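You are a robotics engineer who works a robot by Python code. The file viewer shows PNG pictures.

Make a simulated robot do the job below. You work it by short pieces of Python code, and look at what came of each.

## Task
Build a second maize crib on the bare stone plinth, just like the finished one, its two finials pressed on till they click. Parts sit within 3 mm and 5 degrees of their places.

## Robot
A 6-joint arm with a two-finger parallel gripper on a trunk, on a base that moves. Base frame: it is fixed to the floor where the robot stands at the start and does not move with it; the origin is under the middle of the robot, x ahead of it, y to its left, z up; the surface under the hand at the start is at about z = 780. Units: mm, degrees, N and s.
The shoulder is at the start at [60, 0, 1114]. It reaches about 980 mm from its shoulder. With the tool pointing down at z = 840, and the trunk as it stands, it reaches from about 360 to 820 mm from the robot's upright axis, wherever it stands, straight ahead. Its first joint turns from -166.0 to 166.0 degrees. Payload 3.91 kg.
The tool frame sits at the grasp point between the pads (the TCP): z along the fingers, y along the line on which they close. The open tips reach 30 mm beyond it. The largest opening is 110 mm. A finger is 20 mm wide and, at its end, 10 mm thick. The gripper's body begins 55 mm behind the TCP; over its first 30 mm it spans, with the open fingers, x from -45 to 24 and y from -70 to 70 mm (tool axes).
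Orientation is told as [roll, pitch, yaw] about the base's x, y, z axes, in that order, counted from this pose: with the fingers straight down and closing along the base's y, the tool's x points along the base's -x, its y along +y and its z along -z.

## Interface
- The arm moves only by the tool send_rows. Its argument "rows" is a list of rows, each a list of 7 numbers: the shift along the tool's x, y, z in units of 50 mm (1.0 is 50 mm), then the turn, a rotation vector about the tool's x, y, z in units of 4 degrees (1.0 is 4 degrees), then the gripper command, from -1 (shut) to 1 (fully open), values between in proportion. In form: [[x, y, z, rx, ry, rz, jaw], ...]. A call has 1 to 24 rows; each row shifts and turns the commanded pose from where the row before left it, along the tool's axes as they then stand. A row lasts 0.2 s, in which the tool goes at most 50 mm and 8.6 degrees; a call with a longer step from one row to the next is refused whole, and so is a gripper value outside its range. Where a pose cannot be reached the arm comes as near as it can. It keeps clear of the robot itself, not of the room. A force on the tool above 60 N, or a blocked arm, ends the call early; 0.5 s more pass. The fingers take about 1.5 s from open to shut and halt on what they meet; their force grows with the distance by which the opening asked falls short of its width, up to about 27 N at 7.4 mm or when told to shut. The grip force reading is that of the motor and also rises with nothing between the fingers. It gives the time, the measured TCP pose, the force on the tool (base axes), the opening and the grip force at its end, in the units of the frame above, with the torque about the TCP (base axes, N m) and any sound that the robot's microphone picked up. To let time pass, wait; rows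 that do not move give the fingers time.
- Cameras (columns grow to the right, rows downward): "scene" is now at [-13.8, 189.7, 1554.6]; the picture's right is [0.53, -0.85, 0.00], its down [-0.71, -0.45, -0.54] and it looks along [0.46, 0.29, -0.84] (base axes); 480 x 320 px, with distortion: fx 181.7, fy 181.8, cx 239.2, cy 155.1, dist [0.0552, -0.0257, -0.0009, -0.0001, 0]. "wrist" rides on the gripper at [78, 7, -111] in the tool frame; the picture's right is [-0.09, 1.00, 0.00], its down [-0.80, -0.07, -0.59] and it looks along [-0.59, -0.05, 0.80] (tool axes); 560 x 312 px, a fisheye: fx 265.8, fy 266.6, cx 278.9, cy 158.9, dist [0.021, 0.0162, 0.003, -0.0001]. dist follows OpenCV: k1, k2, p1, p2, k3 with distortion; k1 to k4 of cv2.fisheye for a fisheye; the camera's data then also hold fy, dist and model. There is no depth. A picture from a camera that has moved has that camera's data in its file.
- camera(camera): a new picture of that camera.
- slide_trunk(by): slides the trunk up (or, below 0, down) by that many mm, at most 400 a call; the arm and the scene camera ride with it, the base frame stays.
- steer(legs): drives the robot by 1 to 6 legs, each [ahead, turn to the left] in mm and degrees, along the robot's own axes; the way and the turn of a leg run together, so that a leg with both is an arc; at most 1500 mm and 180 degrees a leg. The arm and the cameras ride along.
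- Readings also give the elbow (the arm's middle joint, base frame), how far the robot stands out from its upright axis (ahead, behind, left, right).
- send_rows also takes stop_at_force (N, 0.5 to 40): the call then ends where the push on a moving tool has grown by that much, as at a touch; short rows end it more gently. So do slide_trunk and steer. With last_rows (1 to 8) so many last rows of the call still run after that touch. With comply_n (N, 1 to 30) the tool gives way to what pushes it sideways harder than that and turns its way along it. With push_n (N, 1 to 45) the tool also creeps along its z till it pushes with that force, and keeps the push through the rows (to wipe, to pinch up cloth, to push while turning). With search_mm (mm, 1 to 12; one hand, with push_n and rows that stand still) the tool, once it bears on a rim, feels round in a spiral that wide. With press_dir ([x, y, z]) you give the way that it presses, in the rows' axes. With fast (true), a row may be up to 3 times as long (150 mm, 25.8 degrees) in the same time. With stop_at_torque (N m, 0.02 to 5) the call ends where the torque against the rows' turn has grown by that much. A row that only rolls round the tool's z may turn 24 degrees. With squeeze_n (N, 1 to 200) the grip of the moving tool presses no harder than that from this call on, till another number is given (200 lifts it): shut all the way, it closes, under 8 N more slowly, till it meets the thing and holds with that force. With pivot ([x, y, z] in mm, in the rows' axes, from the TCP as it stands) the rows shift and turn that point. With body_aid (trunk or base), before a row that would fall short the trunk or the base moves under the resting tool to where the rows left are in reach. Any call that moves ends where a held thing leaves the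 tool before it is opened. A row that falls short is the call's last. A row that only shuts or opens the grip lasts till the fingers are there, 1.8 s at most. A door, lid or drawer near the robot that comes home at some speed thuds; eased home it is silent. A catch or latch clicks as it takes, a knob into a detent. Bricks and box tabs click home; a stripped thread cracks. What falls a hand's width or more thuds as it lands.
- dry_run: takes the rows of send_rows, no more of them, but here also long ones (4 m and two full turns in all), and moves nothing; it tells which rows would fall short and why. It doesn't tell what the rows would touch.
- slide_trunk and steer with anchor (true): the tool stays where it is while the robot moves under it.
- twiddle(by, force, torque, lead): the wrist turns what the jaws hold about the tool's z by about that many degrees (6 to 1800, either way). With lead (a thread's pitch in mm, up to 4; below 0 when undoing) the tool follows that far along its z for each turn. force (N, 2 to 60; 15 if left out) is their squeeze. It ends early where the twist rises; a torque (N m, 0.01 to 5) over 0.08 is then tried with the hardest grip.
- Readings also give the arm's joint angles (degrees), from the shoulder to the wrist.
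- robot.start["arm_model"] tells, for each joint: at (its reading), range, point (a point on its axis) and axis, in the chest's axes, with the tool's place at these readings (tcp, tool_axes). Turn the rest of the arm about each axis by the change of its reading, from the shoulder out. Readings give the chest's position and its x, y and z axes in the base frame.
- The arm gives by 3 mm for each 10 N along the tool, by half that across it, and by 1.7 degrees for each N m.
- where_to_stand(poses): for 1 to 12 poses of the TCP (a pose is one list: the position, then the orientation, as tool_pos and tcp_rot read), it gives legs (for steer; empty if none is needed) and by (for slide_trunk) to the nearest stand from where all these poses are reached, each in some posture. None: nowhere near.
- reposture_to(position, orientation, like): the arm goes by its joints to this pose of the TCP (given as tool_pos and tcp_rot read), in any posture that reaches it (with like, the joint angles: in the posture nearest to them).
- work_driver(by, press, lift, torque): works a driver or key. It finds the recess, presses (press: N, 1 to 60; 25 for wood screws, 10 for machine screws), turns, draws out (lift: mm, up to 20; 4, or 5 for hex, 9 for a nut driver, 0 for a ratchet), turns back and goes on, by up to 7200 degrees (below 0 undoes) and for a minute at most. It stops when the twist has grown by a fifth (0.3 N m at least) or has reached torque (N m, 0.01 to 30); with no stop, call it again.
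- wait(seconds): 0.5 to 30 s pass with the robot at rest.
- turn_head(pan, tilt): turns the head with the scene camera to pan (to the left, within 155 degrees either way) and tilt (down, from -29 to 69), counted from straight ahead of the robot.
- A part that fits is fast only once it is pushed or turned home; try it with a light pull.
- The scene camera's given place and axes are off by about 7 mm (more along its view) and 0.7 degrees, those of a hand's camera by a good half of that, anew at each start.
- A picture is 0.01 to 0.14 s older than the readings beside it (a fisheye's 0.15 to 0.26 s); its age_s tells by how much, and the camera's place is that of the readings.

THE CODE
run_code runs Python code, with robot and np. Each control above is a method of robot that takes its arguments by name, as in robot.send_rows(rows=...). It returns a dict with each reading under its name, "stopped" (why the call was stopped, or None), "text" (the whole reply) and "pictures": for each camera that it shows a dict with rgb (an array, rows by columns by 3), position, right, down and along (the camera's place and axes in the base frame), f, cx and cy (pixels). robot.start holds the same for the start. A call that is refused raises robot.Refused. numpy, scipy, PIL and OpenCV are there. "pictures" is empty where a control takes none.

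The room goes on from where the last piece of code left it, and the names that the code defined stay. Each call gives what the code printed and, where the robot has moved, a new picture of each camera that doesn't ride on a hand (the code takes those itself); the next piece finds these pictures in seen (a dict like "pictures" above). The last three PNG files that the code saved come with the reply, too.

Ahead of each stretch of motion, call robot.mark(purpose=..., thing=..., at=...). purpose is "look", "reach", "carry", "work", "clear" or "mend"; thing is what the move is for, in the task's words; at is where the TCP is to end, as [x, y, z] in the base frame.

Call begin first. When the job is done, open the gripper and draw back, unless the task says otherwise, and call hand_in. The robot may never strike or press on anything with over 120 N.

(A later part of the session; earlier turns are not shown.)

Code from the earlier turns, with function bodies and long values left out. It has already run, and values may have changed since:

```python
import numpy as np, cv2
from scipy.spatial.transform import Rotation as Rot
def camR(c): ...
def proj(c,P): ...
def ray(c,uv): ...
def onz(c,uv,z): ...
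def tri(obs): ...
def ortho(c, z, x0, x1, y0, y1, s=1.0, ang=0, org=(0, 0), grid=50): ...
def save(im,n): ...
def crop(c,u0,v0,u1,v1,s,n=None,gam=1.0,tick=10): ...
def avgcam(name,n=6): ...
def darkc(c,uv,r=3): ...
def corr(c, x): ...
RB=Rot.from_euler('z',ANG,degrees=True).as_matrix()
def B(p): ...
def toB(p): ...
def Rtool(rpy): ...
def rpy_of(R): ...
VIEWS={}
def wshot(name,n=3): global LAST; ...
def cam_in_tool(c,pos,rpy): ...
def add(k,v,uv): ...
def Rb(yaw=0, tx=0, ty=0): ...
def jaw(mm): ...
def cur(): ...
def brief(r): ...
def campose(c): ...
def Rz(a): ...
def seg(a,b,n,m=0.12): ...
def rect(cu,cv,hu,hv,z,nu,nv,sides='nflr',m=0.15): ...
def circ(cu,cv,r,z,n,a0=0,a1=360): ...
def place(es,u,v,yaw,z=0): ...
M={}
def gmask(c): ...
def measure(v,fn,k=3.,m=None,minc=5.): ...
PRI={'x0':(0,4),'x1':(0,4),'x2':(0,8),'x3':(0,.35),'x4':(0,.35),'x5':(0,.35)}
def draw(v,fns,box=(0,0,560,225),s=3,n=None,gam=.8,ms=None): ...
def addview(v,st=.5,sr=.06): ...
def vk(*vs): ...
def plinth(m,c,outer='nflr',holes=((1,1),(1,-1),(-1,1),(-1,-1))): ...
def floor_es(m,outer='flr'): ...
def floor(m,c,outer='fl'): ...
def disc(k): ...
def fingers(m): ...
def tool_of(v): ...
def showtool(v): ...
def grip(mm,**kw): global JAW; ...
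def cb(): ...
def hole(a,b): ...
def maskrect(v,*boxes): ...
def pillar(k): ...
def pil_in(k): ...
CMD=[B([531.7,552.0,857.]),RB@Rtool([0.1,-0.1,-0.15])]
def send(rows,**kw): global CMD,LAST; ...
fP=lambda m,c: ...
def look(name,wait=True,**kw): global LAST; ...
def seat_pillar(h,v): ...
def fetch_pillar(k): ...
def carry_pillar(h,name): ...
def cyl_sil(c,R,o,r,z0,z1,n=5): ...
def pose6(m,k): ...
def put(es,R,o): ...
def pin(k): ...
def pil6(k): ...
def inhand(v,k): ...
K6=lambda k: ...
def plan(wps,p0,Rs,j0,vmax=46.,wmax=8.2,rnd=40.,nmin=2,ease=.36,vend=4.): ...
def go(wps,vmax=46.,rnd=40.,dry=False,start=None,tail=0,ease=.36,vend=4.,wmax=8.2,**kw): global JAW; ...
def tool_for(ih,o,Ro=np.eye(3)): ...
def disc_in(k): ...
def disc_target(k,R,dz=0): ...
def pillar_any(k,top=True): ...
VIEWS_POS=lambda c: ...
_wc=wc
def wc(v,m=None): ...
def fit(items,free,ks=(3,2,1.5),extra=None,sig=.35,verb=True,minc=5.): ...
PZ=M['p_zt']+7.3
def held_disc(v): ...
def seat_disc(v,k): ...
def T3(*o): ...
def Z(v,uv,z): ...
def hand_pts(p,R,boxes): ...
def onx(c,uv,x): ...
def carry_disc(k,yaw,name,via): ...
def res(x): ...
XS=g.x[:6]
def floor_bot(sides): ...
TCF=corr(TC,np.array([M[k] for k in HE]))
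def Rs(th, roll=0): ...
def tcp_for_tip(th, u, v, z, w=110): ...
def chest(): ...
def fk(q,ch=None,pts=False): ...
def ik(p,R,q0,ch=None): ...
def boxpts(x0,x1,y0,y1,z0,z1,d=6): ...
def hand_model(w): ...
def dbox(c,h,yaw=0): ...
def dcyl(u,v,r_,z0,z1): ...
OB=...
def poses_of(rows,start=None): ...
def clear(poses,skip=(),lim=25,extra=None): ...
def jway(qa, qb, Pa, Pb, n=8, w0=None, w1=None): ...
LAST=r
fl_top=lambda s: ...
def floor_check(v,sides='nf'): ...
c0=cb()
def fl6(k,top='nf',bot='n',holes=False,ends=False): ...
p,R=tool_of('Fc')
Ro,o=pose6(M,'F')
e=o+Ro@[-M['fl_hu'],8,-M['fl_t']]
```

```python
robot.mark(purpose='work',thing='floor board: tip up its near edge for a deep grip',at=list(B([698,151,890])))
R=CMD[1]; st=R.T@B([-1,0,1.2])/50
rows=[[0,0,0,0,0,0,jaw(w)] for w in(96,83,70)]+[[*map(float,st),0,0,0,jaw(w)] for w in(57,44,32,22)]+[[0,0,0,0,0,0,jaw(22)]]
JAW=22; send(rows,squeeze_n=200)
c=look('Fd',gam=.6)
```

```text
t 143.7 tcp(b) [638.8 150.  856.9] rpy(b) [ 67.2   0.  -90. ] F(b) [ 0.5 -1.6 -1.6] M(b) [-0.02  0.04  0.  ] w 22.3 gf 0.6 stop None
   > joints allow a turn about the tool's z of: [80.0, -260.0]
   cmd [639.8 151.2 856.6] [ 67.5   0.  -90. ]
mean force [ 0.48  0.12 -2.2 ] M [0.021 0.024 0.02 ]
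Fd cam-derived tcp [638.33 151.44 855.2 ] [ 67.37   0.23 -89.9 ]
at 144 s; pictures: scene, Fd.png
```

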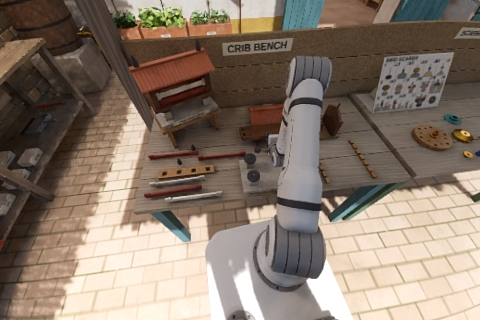

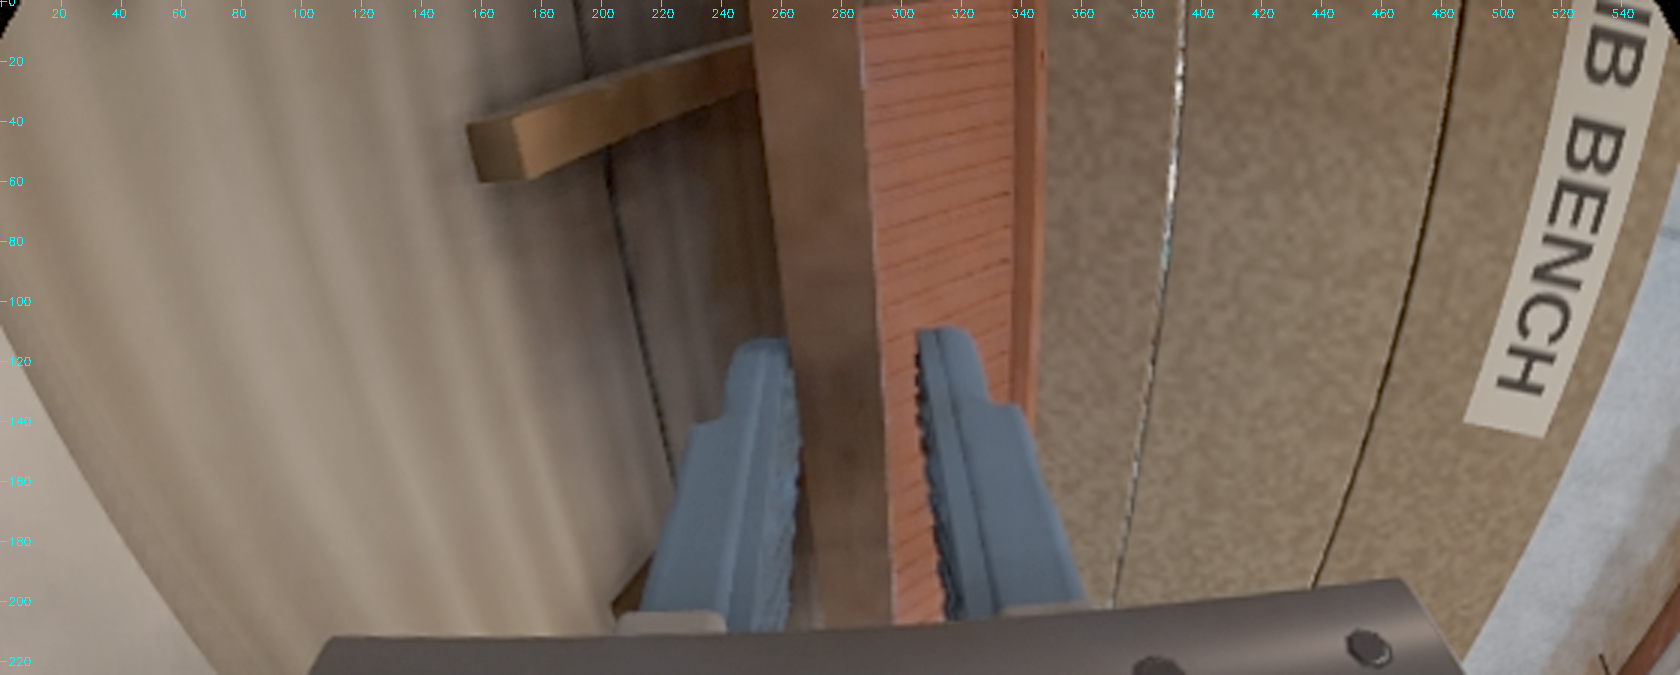

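```python
def edge_tool(m,c):
    # near face of the held board, in the tool frame (E_z depth, E_y lower face, E_b turn about y, E_r roll about z)
    Rl=Rot.from_euler('yz',[m['E_b'],m['E_r']],degrees=True).as_matrix()
    es=[seg([-40,y,0],[75,y,0],24,0) for y in(0,m['fl_t'])]
    P,T=put(es,Rl,np.array([0,m['E_y'],m['E_z']])); R=camR(c).T@camR(TCF); p=c['position']-R@TCF['position']
    return toB(p+P@R.T),toB(T@R.T)
M.update(E_z=20,E_y=-11,E_b=0,E_r=0,fl_t=16.0)
fit([('Fd',edge_tool)],['E_z','E_y','E_b','E_r'],ks=(4,2,1.5),minc=3)
draw('Fd',[edge_tool],(200,0,340,215),4,'c1.png',gam=.6)
```

```text
E_z=24.61(0.77) E_y=-10.87(0.05) E_b=-0.19(1.10) E_r=-0.03(0.08)
{'Fd': (41, 0.17)}
at 144 s; pictures: c1.png
```

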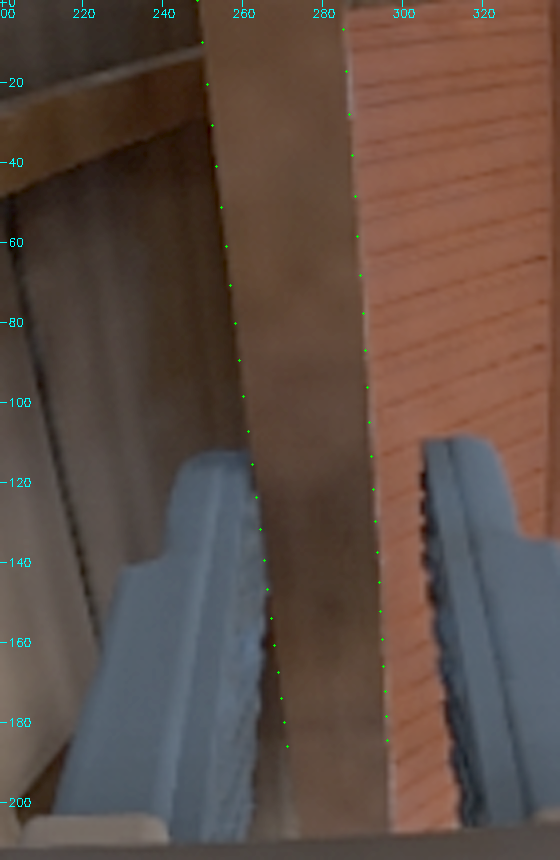

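```python
piv=np.array([793.6+1.5,151.2,780.]); c0=cb(); loc=(RB.T@CMD[1]).T@(c0-piv); print(loc)
def arcpose(ph,adv): return (piv+RB.T@Rs(ph)@(loc+[0,0,adv]),Rs(ph))
W_=[arcpose(ph,a) for ph,a in((26,1),(30,2),(34,3),(38,4),(42,5.5),(46,8),(46,20))]
go(W_,vmax=13,wmax=4,rnd=5,ease=.6,vend=4)
c=look('Fe',gam=.6)
M.update(E_z=12); fit([('Fe',edge_tool)],['E_z','E_y','E_b','E_r'],ks=(5,3,1.5),minc=3)
```

```text
[ 1.46698656e-13  1.13525622e+01 -1.72843314e+02]
rows 10
t 146.7 tcp(b) [694.9 152.7 897.8] rpy(b) [ 44.1   0.  -90.2] F(b) [-1.9 -0.3 -1.5] M(b) [0.01 0.04 0.02] w 22.3 gf 1.2 stop None
   > joints allow a turn about the tool's z of: [70.0, -270.0]
   cmd [697.1 151.2 897.8] [ 44.   0. -90.]
mean force [-1.39 -0.72 -1.4 ] M [-0.029  0.034 -0.02 ]
Fe cam-derived tcp [693.19 152.88 896.47] [ 44.11   0.16 -90.22]
E_z=13.55(0.76) E_y=-10.78(0.06) E_b=0.18(1.16) E_r=0.14(0.10)
{'Fe': (42, 0.13)}
at 147 s; pictures: scene, Fe.png
```

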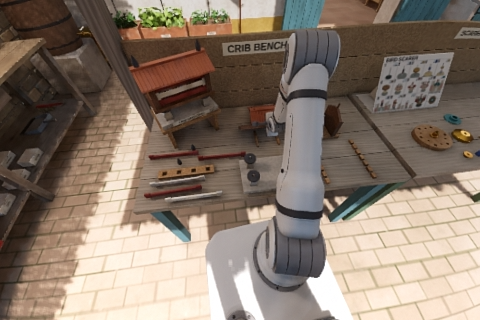

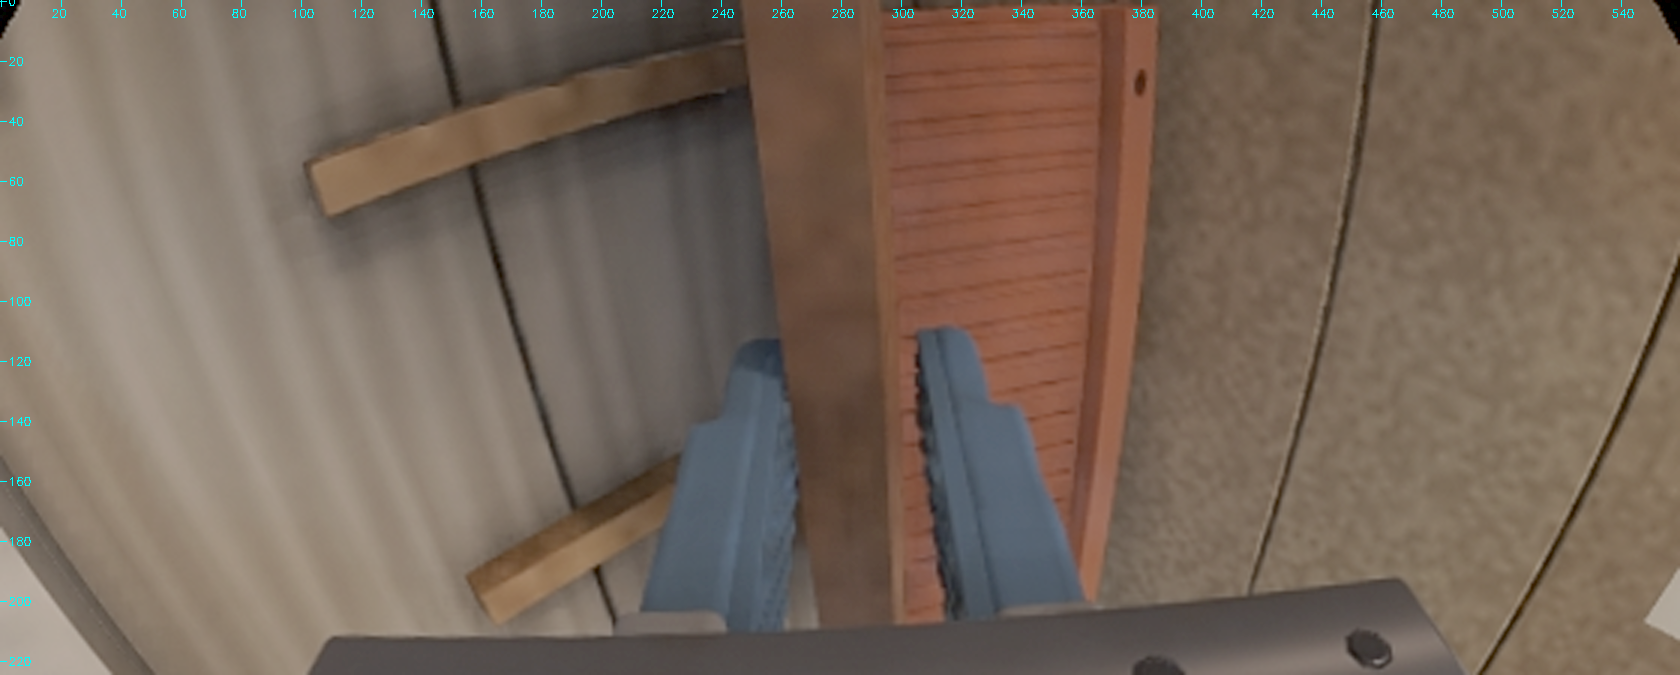

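```python
go([arcpose(46,35)],vmax=5,vend=4,stop_at_force=5)
grip(0,squeeze_n=200)
c=look('Ff',gam=.6)
M.update(E_z=0,E_y=-8); fit([('Ff',edge_tool)],['E_z','E_y','E_b','E_r'],ks=(5,3,1.5),minc=3)
```

```text
rows 4
t 148.4 tcp(b) [704.2 151.4 886.8] rpy(b) [ 44.   -0.  -90.1] F(b) [-1.7 -0.2 -2.6] M(b) [-0.04 -0.    0.03] w 22.4 gf 1.5 stop None
   > joints allow a turn about the tool's z of: [70.0, -270.0]
   cmd [707.5 151.2 887. ] [ 44.   0. -90.]
t 149.1 tcp(b) [707.3 151.6 887.4] rpy(b) [ 45.1   0.  -89.9] F(b) [1.1 0.2 2.1] M(b) [-0.03 -0.57  0.01] w 16.2 gf 27.2 stop None
   > mean force: [-0.1, -0.16, 1.12]
   > joints allow a turn about the tool's z of: [70.0, -270.0]
   cmd [707.5 151.2 887. ] [ 44.   0. -90.]
mean force [ 1.38 -0.58  2.7 ] M [-0.168 -0.71  -0.07 ]
Ff cam-derived tcp [704.35 151.92 886.75] [ 4.534e+01 -8.000e-02 -9.006e+01]
E_z=-5.17(0.85) E_y=-7.30(0.07) E_b=-4.94(1.36) E_r=-0.62(0.13)
{'Ff': (29, 0.17)}
at 150 s; pictures: scene, Ff.png
```

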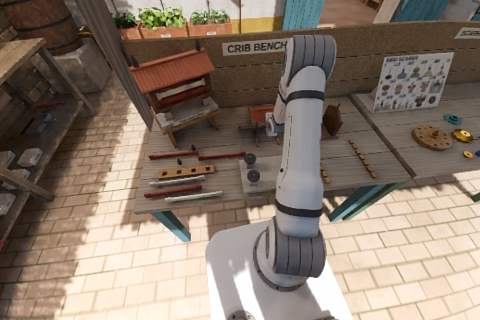

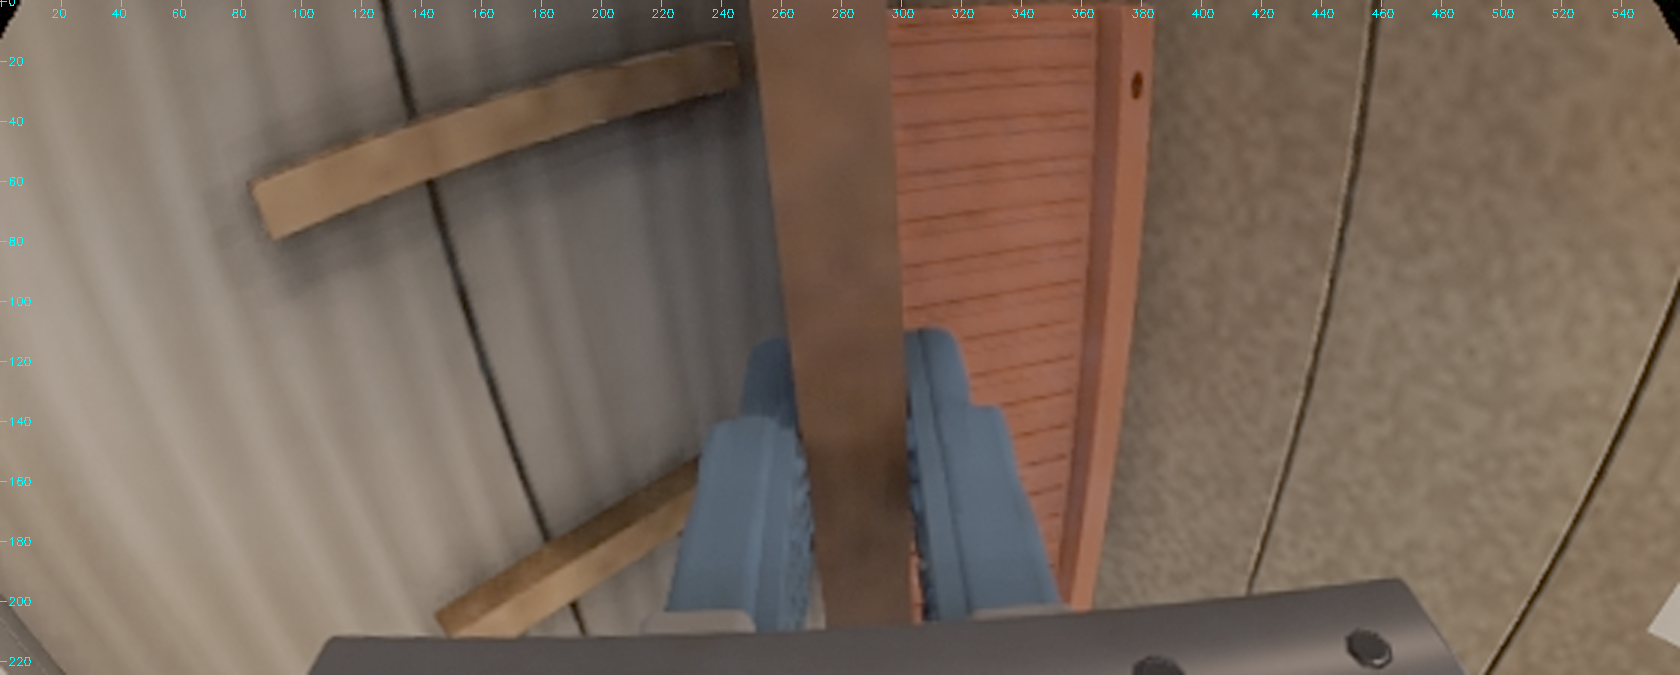

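```python
OB.pop('floor'); OB['roofloose']=dbox([905,45,812],[45,163,36]); OB['roofloose2']=dbox([905,45,788],[90,163,10])
held=boxpts(-159,141,-8,8,-2,148,8)
c0=cb()
W_=[(c0+[-6,0,16],Rs(42)),([665,175,925],Rs(20)),([636,198,928],Rs(0))]
rows,_=plan([(B(w[0]),)+tuple(w[1:]) for w in W_],*CMD,16,vmax=25,wmax=5.5,rnd=15)
clear(poses_of(rows)[1:],extra=held); print(robot.dry_run(rows=rows)['text'])
robot.mark(purpose='carry',thing='floor board',at=list(B([395,180,873])))
go(W_,vmax=25,wmax=5.5,rnd=15,ease=.5)
c=look('Fg',gam=.7); print(LAST['joint angles'])
```

```text
[((9.3, 0), ('held', 'roofloose2')), ((17.3, 12), ('wrist', 'q4disc')), ((21.3, 0), ('held', 'table')), ((23.1, 12), ('body', 'q3disc')), ((23.2, 12), ('wrist', 'q4pin'))]
every row is in reach
rows 13
t 152.8 tcp(b) [633.1 198.6 926.3] rpy(b) [ 90.    0.  -90.3] F(b) [-1.2 -0.6 -5. ] M(b) [ 0.05  0.32 -0.01] w 16.1 gf 27.5 stop None
   > joints allow a turn about the tool's z of: [80.0, -260.0]
   cmd [636. 198. 928.] [ 90.  -0. -90.]
mean force [-0.09  1.34 -4.2 ] M [0.065 0.309 0.03 ]
Fg cam-derived tcp [635.06 199.42 926.37] [ 8.989e+01  8.000e-02 -9.038e+01]
[13.8, 57.2, 0.0, 131.2, -8.4, -98.3, 88.8]
at 153 s; pictures: scene, Fg.png
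```

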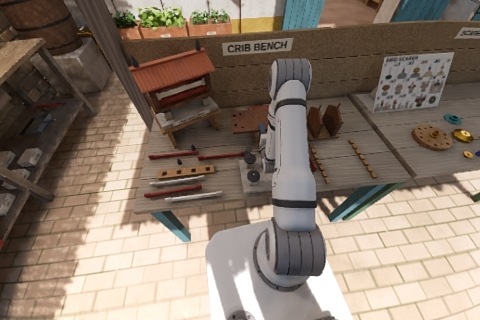

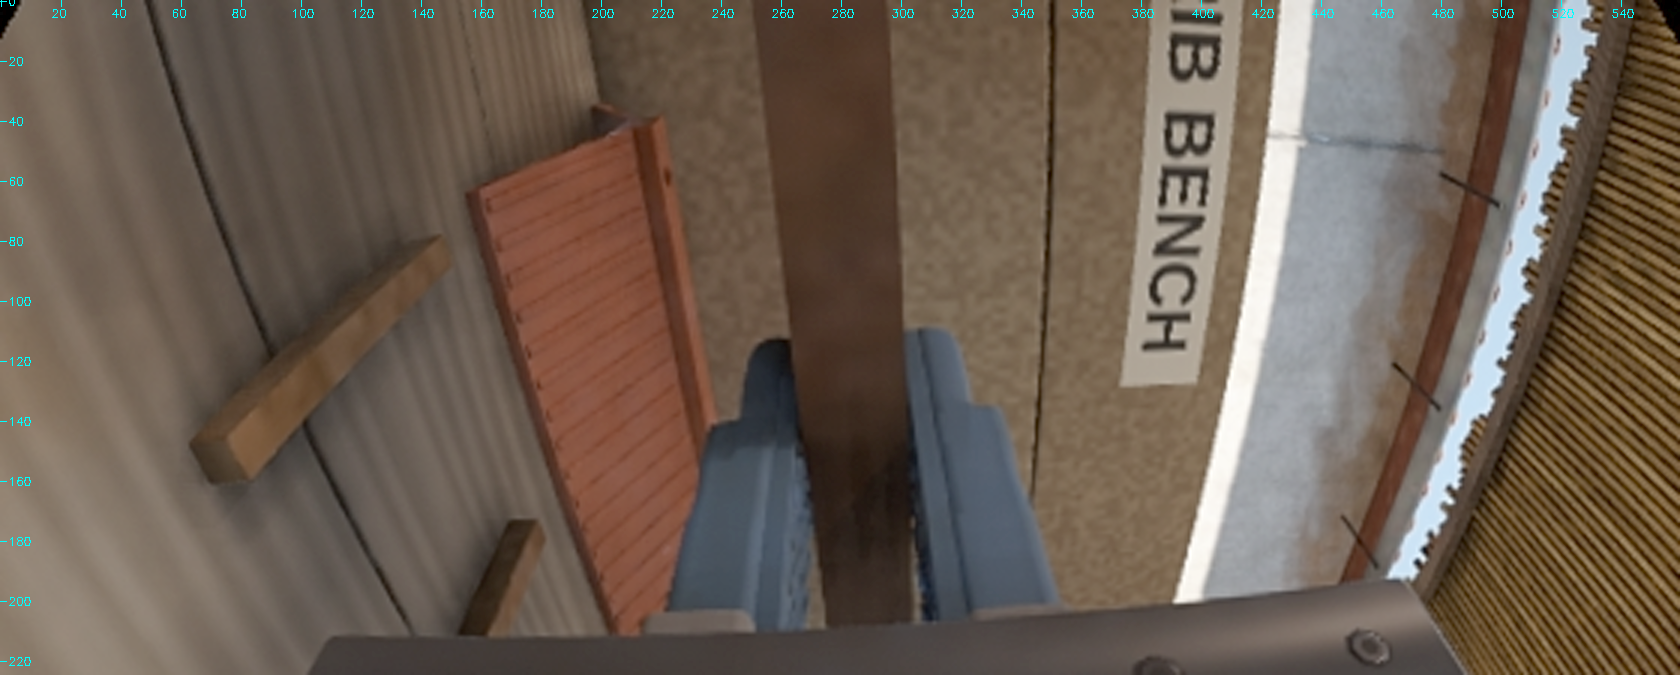

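```python
M.update(E_z=-2,E_y=-7.6,E_b=0,E_r=0); fit([('Fg',edge_tool)],['E_z','E_y','E_b','E_r'],ks=(3,1.5),minc=3)
def wc(v,m=None):
    if v[0]=='S':
        m=M if m is None else m
        c=corr(corr(VIEWS[v],XS),np.array([m[v+'.%d'%i] for i in range(6)]))
    else: c=_wc(v,m)
    c['p0']=VIEWS[v]['position']; return c
def sshot(name,polys=()):
    c=avgcam('scene',8); VIEWS[name]=c; addview(name,4,.4); smask(name,polys); return c
def smask(name,polys):
    m=np.zeros((320,560),np.uint8)
    for p_ in polys: cv2.fillPoly(m,[np.array(p_,np.int32)],1)
    VIEWS[name]['mask']=m>0
S=sshot('Sg'); crop(S,190,90,340,205,10,'c1.png',.8)
```

```text
E_z=-1.66(0.68) E_y=-7.55(0.06) E_b=0.34(0.89) E_r=-0.01(0.08)
{'Fg': (32, 0.19)}
at 153 s; pictures: c1.png
```

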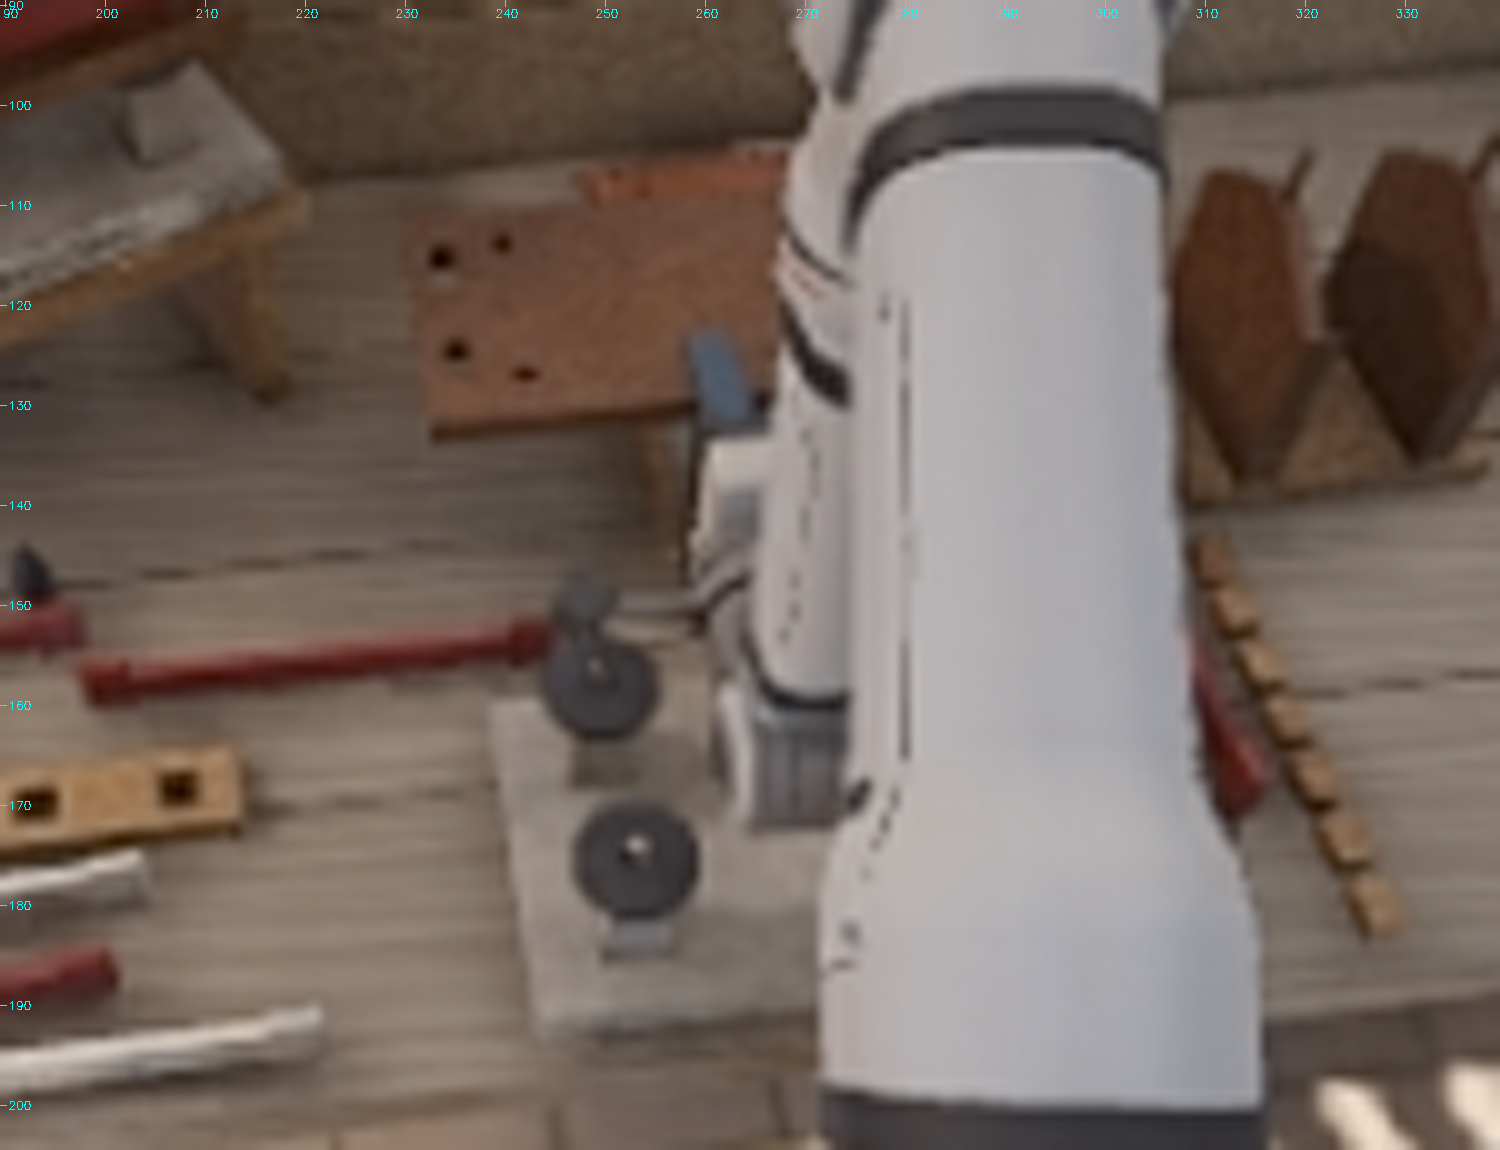

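```python
for k in('q1','q2','q3','q4'): M['s'+k[1]+'_u'],M['s'+k[1]+'_v'],M['s'+k[1]+'_z']=M[k+'_u'],M[k+'_v'],PZ+8.3
def disc_out(k):
    def fn(m,c):
        p=toB(c['p0']); a=np.degrees(np.arctan2(M[k+'_v']-p[1],M[k+'_u']-p[0]))
        return place(circ(0,0,m['d_r'],0,14,a-80,a+80)+circ(0,0,m['d_r'],-m['d_t'],14,a+100,a+260),m[k+'_u'],m[k+'_v'],0,m[k+'_z'])
    return fn
def rackholes(m,c):
    return place(sum([rect(m[k+'_u'],m[k+'_v'],10.3,10.3,795.6,2,2,m=.33) for k in('p1','p2','p3','p4')],[]),0,0,0)
def upfinger(v):
    p,R=tool_of(v); w=16.2/2
    es=[seg([10,w+12,-35],[10,w+12,-2],5),seg([10,w+9,2],[10,w+8,26],4),seg([-10,w+13,-30],[-10,w+13,-2],4),seg([-10,w+10,2],[-10,w+9,26],4),seg([-7,w+7,29.5],[7,w+7,29.5],3)]
    P,T=put(es,R,p); P,T=toB(P),toB(T)
    return lambda m,c:(P,T)
def plate_left(k):
    def fn(m,c):
        R,o=pose6(m,k); es=[seg([-72,m['fl_hv'],0],[72,m['fl_hv'],0],14,0),seg([m['fl_hu'],-30,0],[m['fl_hu'],145,0],20,0),seg([-m['fl_hu'],30,0],[-m['fl_hu'],145,0],14,0),seg([-m['fl_hu'],30,-16],[-m['fl_hu'],145,-16],14,0)]
        return put(es,R,o)
    return fn
smask('Sg',[[(266,60),(330,60),(330,240),(271,240),(271,175),(260,172),(257,134),(266,131)],[(243,145),(260,145),(260,154),(243,154)]])
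its=[('Sg',disc_out('s3')),('Sg',disc_out('s4')),('Sg',lambda m,c:plinth(m,c,'l',())),('Sg',rackholes)]
fit(its,vk('Sg'),ks=(3,1.5,1),sig=.2); print([round(M[k],2) for k in vk('Sg')])
p,R=tool_of('Fg'); o=toB(p+R@[-9,8.4,73]); print(o)
M.update(F_u=o[0],F_v=o[1],F_z=o[2],F_rx=0,F_ry=0,F_a=-.3)
fit([('Sg',plate_left('F'))],['F_u','F_v','F_a'],ks=(2,1.2,1),sig=.2,minc=3)
print('plate in tool',inhand('Fg','F')[0].round(1))
s=wc('Sg')
for n,uv,r_ in(('far hole',(239.6,113.7),2),('near hole',(242,126.8),2),('far slot',(233.6,115.2),2),('near slot',(235,124.6),2)):
    print(n,toB(onz(s,darkc(VIEWS['Sg'],uv,r_),o[2])).round(1))
draw('Sg',[i[1] for i in its]+[plate_left('F'),upfinger('Fg')],(170,100,290,200),11,'c1.png')
```

```text
{'Sg': (94, 0.09)}
[np.float64(-1.15), np.float64(1.67), np.float64(0.32), np.float64(0.01), np.float64(0.18), np.float64(0.22)]
[708.02163957 189.92684545 934.6144408 ]
F_u=701.32(0.70) F_v=188.59(0.96) F_a=-0.80(0.42)
{'Sg': (50, 0.19)}
plate in tool [-10.4   8.4  66.3]
far hole [751.6 287.  934.6]
near hole [654.8 288.  934.6]
far slot [744.7 318.9 934.6]
near slot [675.8 319.7 934.6]
at 153 s; pictures: c1.png
```

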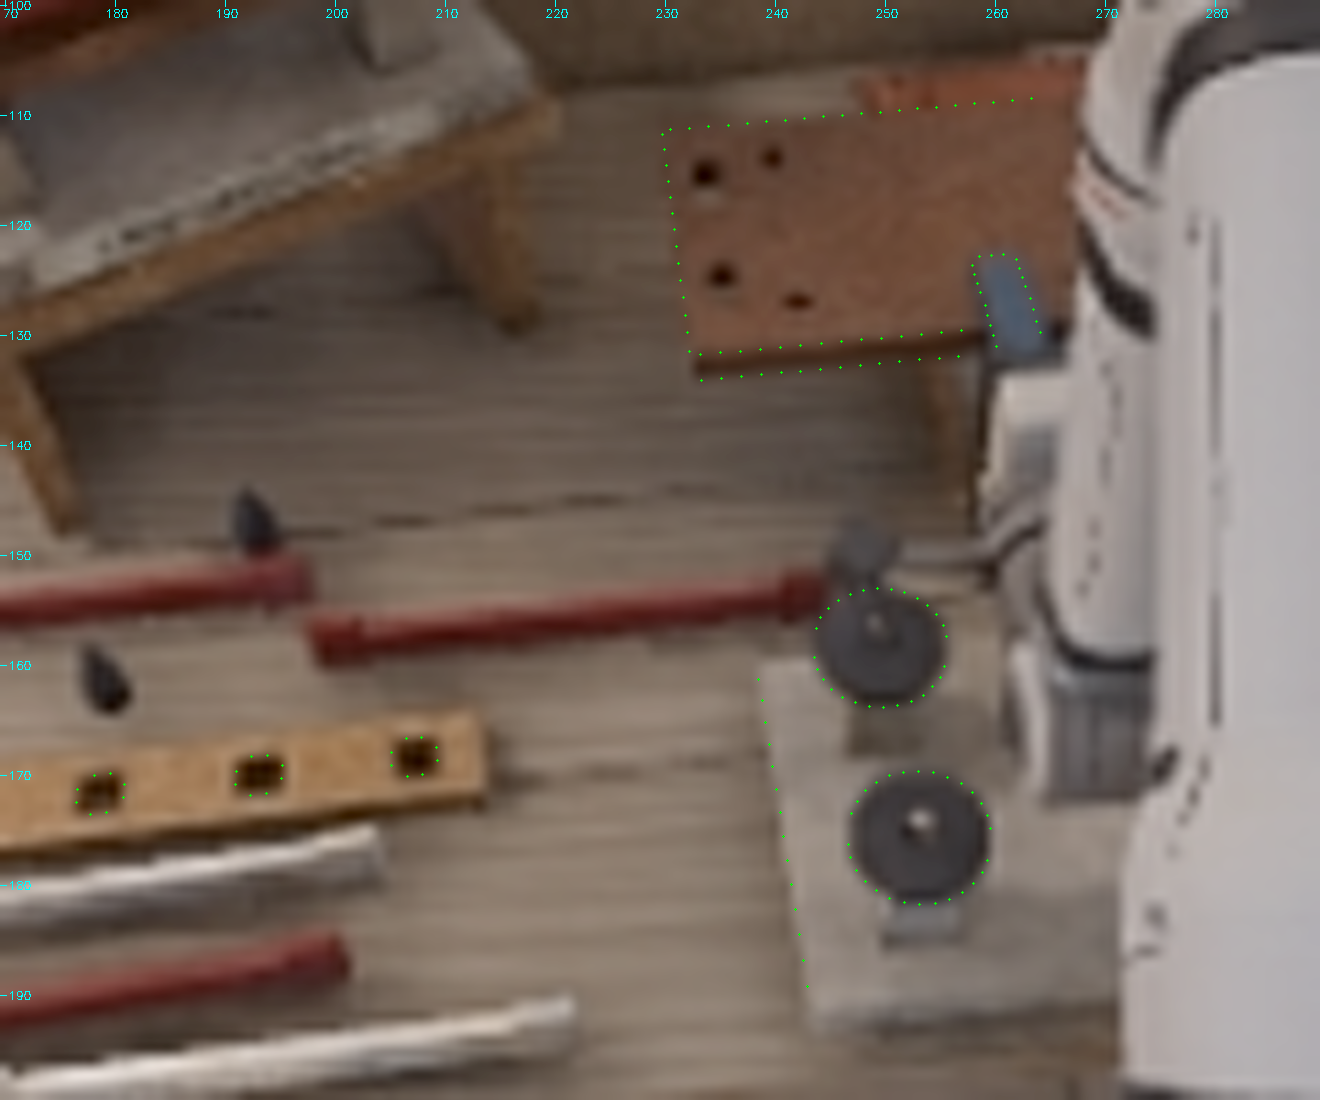

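```python
def steer(legs,**kw):
    global LAST,CMD
    a=np.array(LAST['robot x, y, heading']); c0,R0_=chest()
    r=robot.steer(legs=legs,**kw); LAST=r
    if not kw.get('anchor'):
        c1,R1_=chest(); dh=np.degrees(np.arctan2(R1_[1,0],R1_[0,0])-np.arctan2(R0_[1,0],R0_[0,0])); Q=Rz(dh)
        CMD=[np.r_[(c1+Q@(CMD[0]-c0))[:2],CMD[0][2]],Q@CMD[1]]
    brief(r); print('   base',r['robot x, y, heading'],'S(b)',toB(chest()[0]+chest()[1][:,0]*60).round(0),'cmd',cb().round(1),rpy_of(RB.T@CMD[1]).round(2)); return r
steer([[-240,0]])
c=look('Fh',gam=.7)
S=sshot('Sh'); crop(S,190,80,340,195,10,'c1.png',.8)
```

```text
t 155.2 tcp(b) [396.1 177.5 927.1] rpy(b) [ 90.    0.  -90.3] F(b) [ 0.9  0.5 -4.6] M(b) [ 0.06  0.35 -0.02] w 16.1 gf 27.1 stop None
   base [-280.1, 127.8, 27.8] S(b) [-146.  230. 1114.] cmd [397. 177. 928.] [ 90.     0.   -89.99]
mean force [-0.28  0.12 -5.4 ] M [ 0.013  0.341 -0.02 ]
Fh cam-derived tcp [396.42 178.72 927.53] [ 8.997e+01  1.000e-02 -9.035e+01]
at 156 s; pictures: scene, Fh.png, c1.png
```

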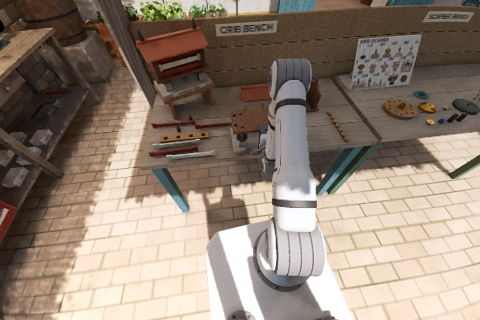

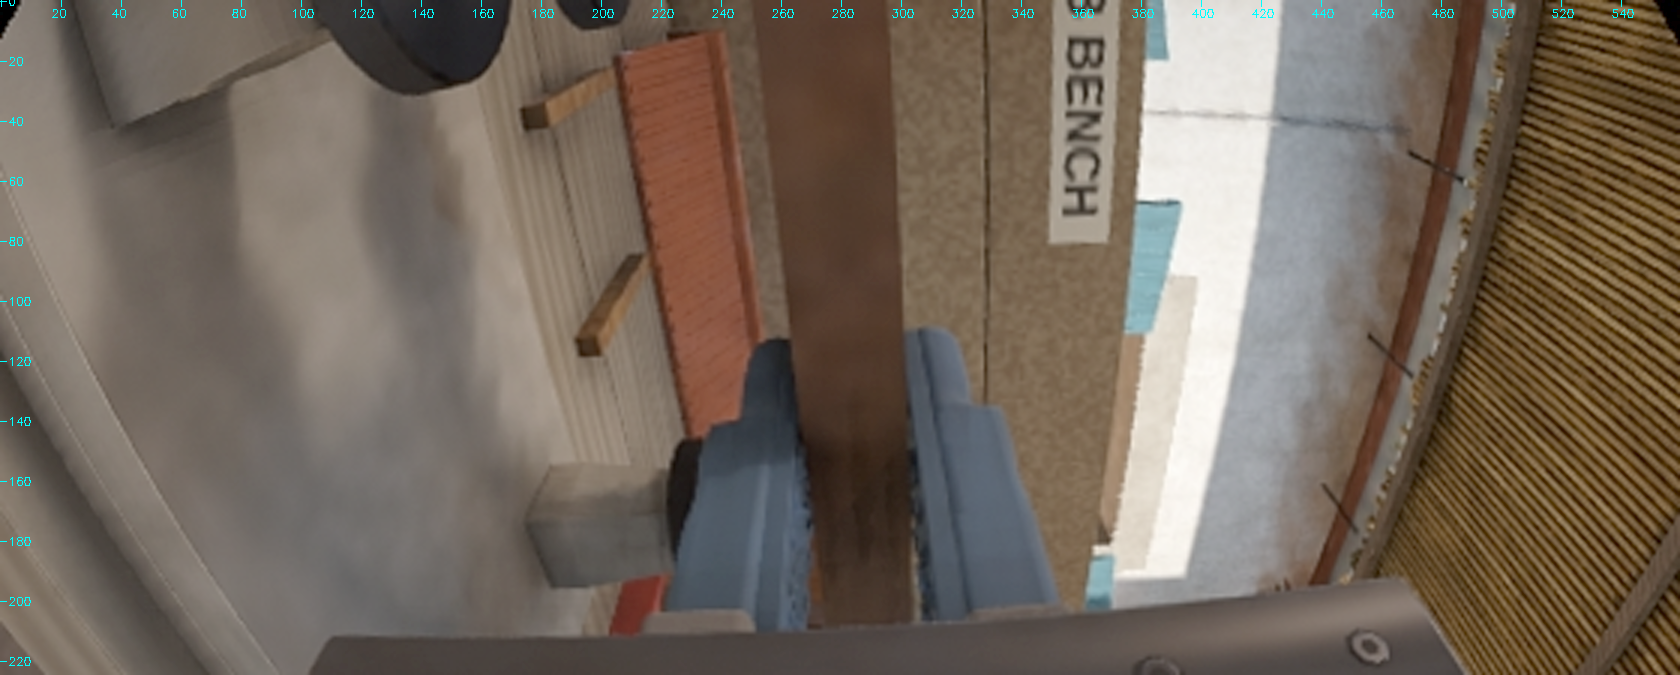

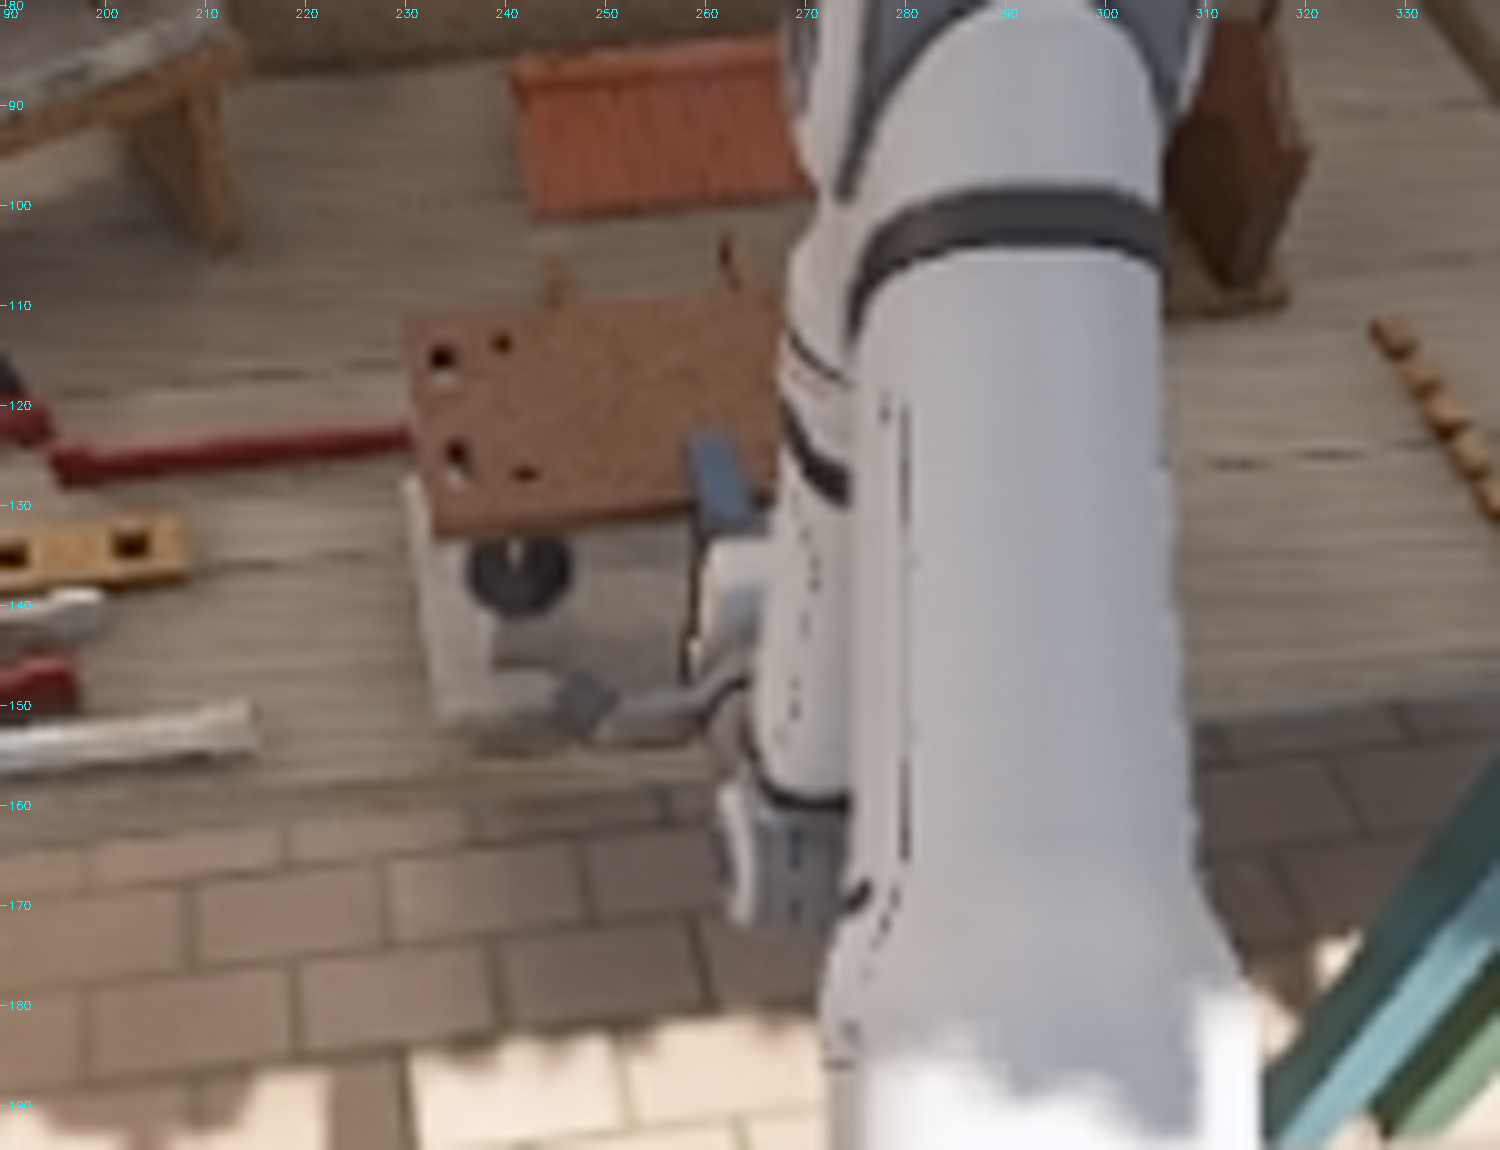

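```python
maskrect('Fh',(245,0,305,210))
def disc_any(k):
    def fn(m,c):
        o=np.array([m[k+'_u'],m[k+'_v'],m[k+'_z']]); p=toB(c['p0'])-np.array([M[k+'_u'],M[k+'_v'],M[k+'_z']]); a=np.degrees(np.arctan2(-p[1],-p[0]))
        return put(circ(0,0,m['d_r'],0,24,a-80,a+80)+circ(0,0,m['d_r'],-m['d_t'],24,a+100,a+260),np.eye(3),o)
    return fn
def pil_low(k):
    def fn(m,c):
        t,b=m['p_t'],m['p_b']; zb=-54; zk=m['p_zk']-m['p_zt']; o=np.array([m[k+'_u'],m[k+'_v'],PZ]); p=toB(c['p0'])-np.array([M[k+'_u'],M[k+'_v'],PZ]); es=[]
        vis=[(Rz(90*a).T@p)[0]>b+8 for a in range(4)]
        for a in range(4):
            Q=Rz(90*a)
            if vis[a]: es+=[seg(Q@[b,-b,zb],Q@[b,b,zb],6)]
            if vis[a]!=vis[(a+1)%4]: es+=[seg(Q@[t+1.6,t+1.6,-16],Q@[b,b,zk],7),seg(Q@[b,b,zk],Q@[b,b,zb],3)]
        return put(es,Rz(m[k+'_a']),o)
    return fn
its=[('Fh',disc_any('s4')),('Fh',disc_any('s3')),('Fh',pil_low('q4')),('Fh',pil_low('q1')),('Fh',lambda m,c:plinth(m,c,'nf',()))]
for i in range(3): PRI['Fh.%d'%i]=(0,1.2)
fit(its,vk('Fh'),ks=(4,2,1.5),minc=3); showtool('Fh')
draw('Fh',[i[1] for i in its],(0,0,300,215),5,'c1.png',gam=.7)
M.update(E_z=-2,E_y=-7.6,E_b=0,E_r=0); VIEWS['Fh']['mask']=gmask(VIEWS['Fh']); fit([('Fh',edge_tool)],['E_z','E_y','E_b','E_r'],ks=(3,1.5),minc=3)
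smask('Sh',[[(266,60),(330,60),(330,240),(271,240),(271,175),(260,172),(257,134),(266,131)],[(243,145),(260,145),(260,154),(243,154)],[(233,110),(260,110),(260,133),(233,135)]])
its=[('Sh',disc_out('s4')),('Sh',lambda m,c:plinth(m,c,'l',())),('Sh',rackholes)]
for i in range(6): M['Sh.%d'%i]=M['Sg.%d'%i]; PRI['Sh.%d'%i]=(M['Sg.%d'%i],1.5 if i<3 else .1)
fit(its,vk('Sh'),ks=(2,1.2,1),sig=.2); print([round(M[k],2) for k in vk('Sh')])
p,R=tool_of('Fh'); o=toB(p+R@[-10.5,8.4,73]); print('wrist estimate',o)
M.update(F_u=o[0],F_v=o[1],F_z=o[2],F_rx=0,F_ry=0,F_a=-.3); smask('Sh',[[(257,120),(330,120),(330,240),(257,240)],[(266,60),(330,60),(330,130),(266,130)]])
fit([('Sh',plate_left('F'))],['F_u','F_v','F_a'],ks=(2,1.2,1),sig=.2,minc=3)
s=wc('Sh')
for n,uv,r_ in(('far hole',(239.6,113.7),2),('near hole',(242,126.8),2)): print(n,toB(onz(s,darkc(VIEWS['Sh'],uv,r_),o[2])).round(1))
draw('Sh',[i[1] for i in its]+[plate_left('F'),upfinger('Fh')],(170,95,290,165),12,'c2.png')
print({k:(round(M[k+'_u'],1),round(M[k+'_v'],1)) for k in('q1','q2','q3','q4')})
```

```text
{'Fh': (74, 0.16)}
Fh tool [393.47 178.11 925.23] [ 8.993e+01 -4.000e-02 -9.036e+01]
E_z=-1.82(0.69) E_y=-7.64(0.05) E_b=0.41(0.99) E_r=0.11(0.07)
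{'Fh': (33, 0.19)}
{'Sh': (61, 0.11)}
[np.float64(-1.36), np.float64(2.22), np.float64(0.0), np.float64(-0.02), np.float64(0.15), np.float64(0.24)]
wrist estimate [466.41820435 167.1612734  933.5491062 ]
F_u=462.06(0.58) F_v=168.47(0.38) F_a=-0.54(0.35)
{'Sh': (54, 0.16)}
far hole [512.6 266.5 933.5]
near hole [415.8 267.5 933.5]
{'q1': (np.float64(515.7), np.float64(72.3)), 'q2': (np.float64(419.5), np.float64(72.1)), 'q3': (np.float64(514.9), np.float64(271.3)), 'q4': (np.float64(419.3), np.float64(271.0))}
at 156 s; pictures: c1.png, c2.png
```

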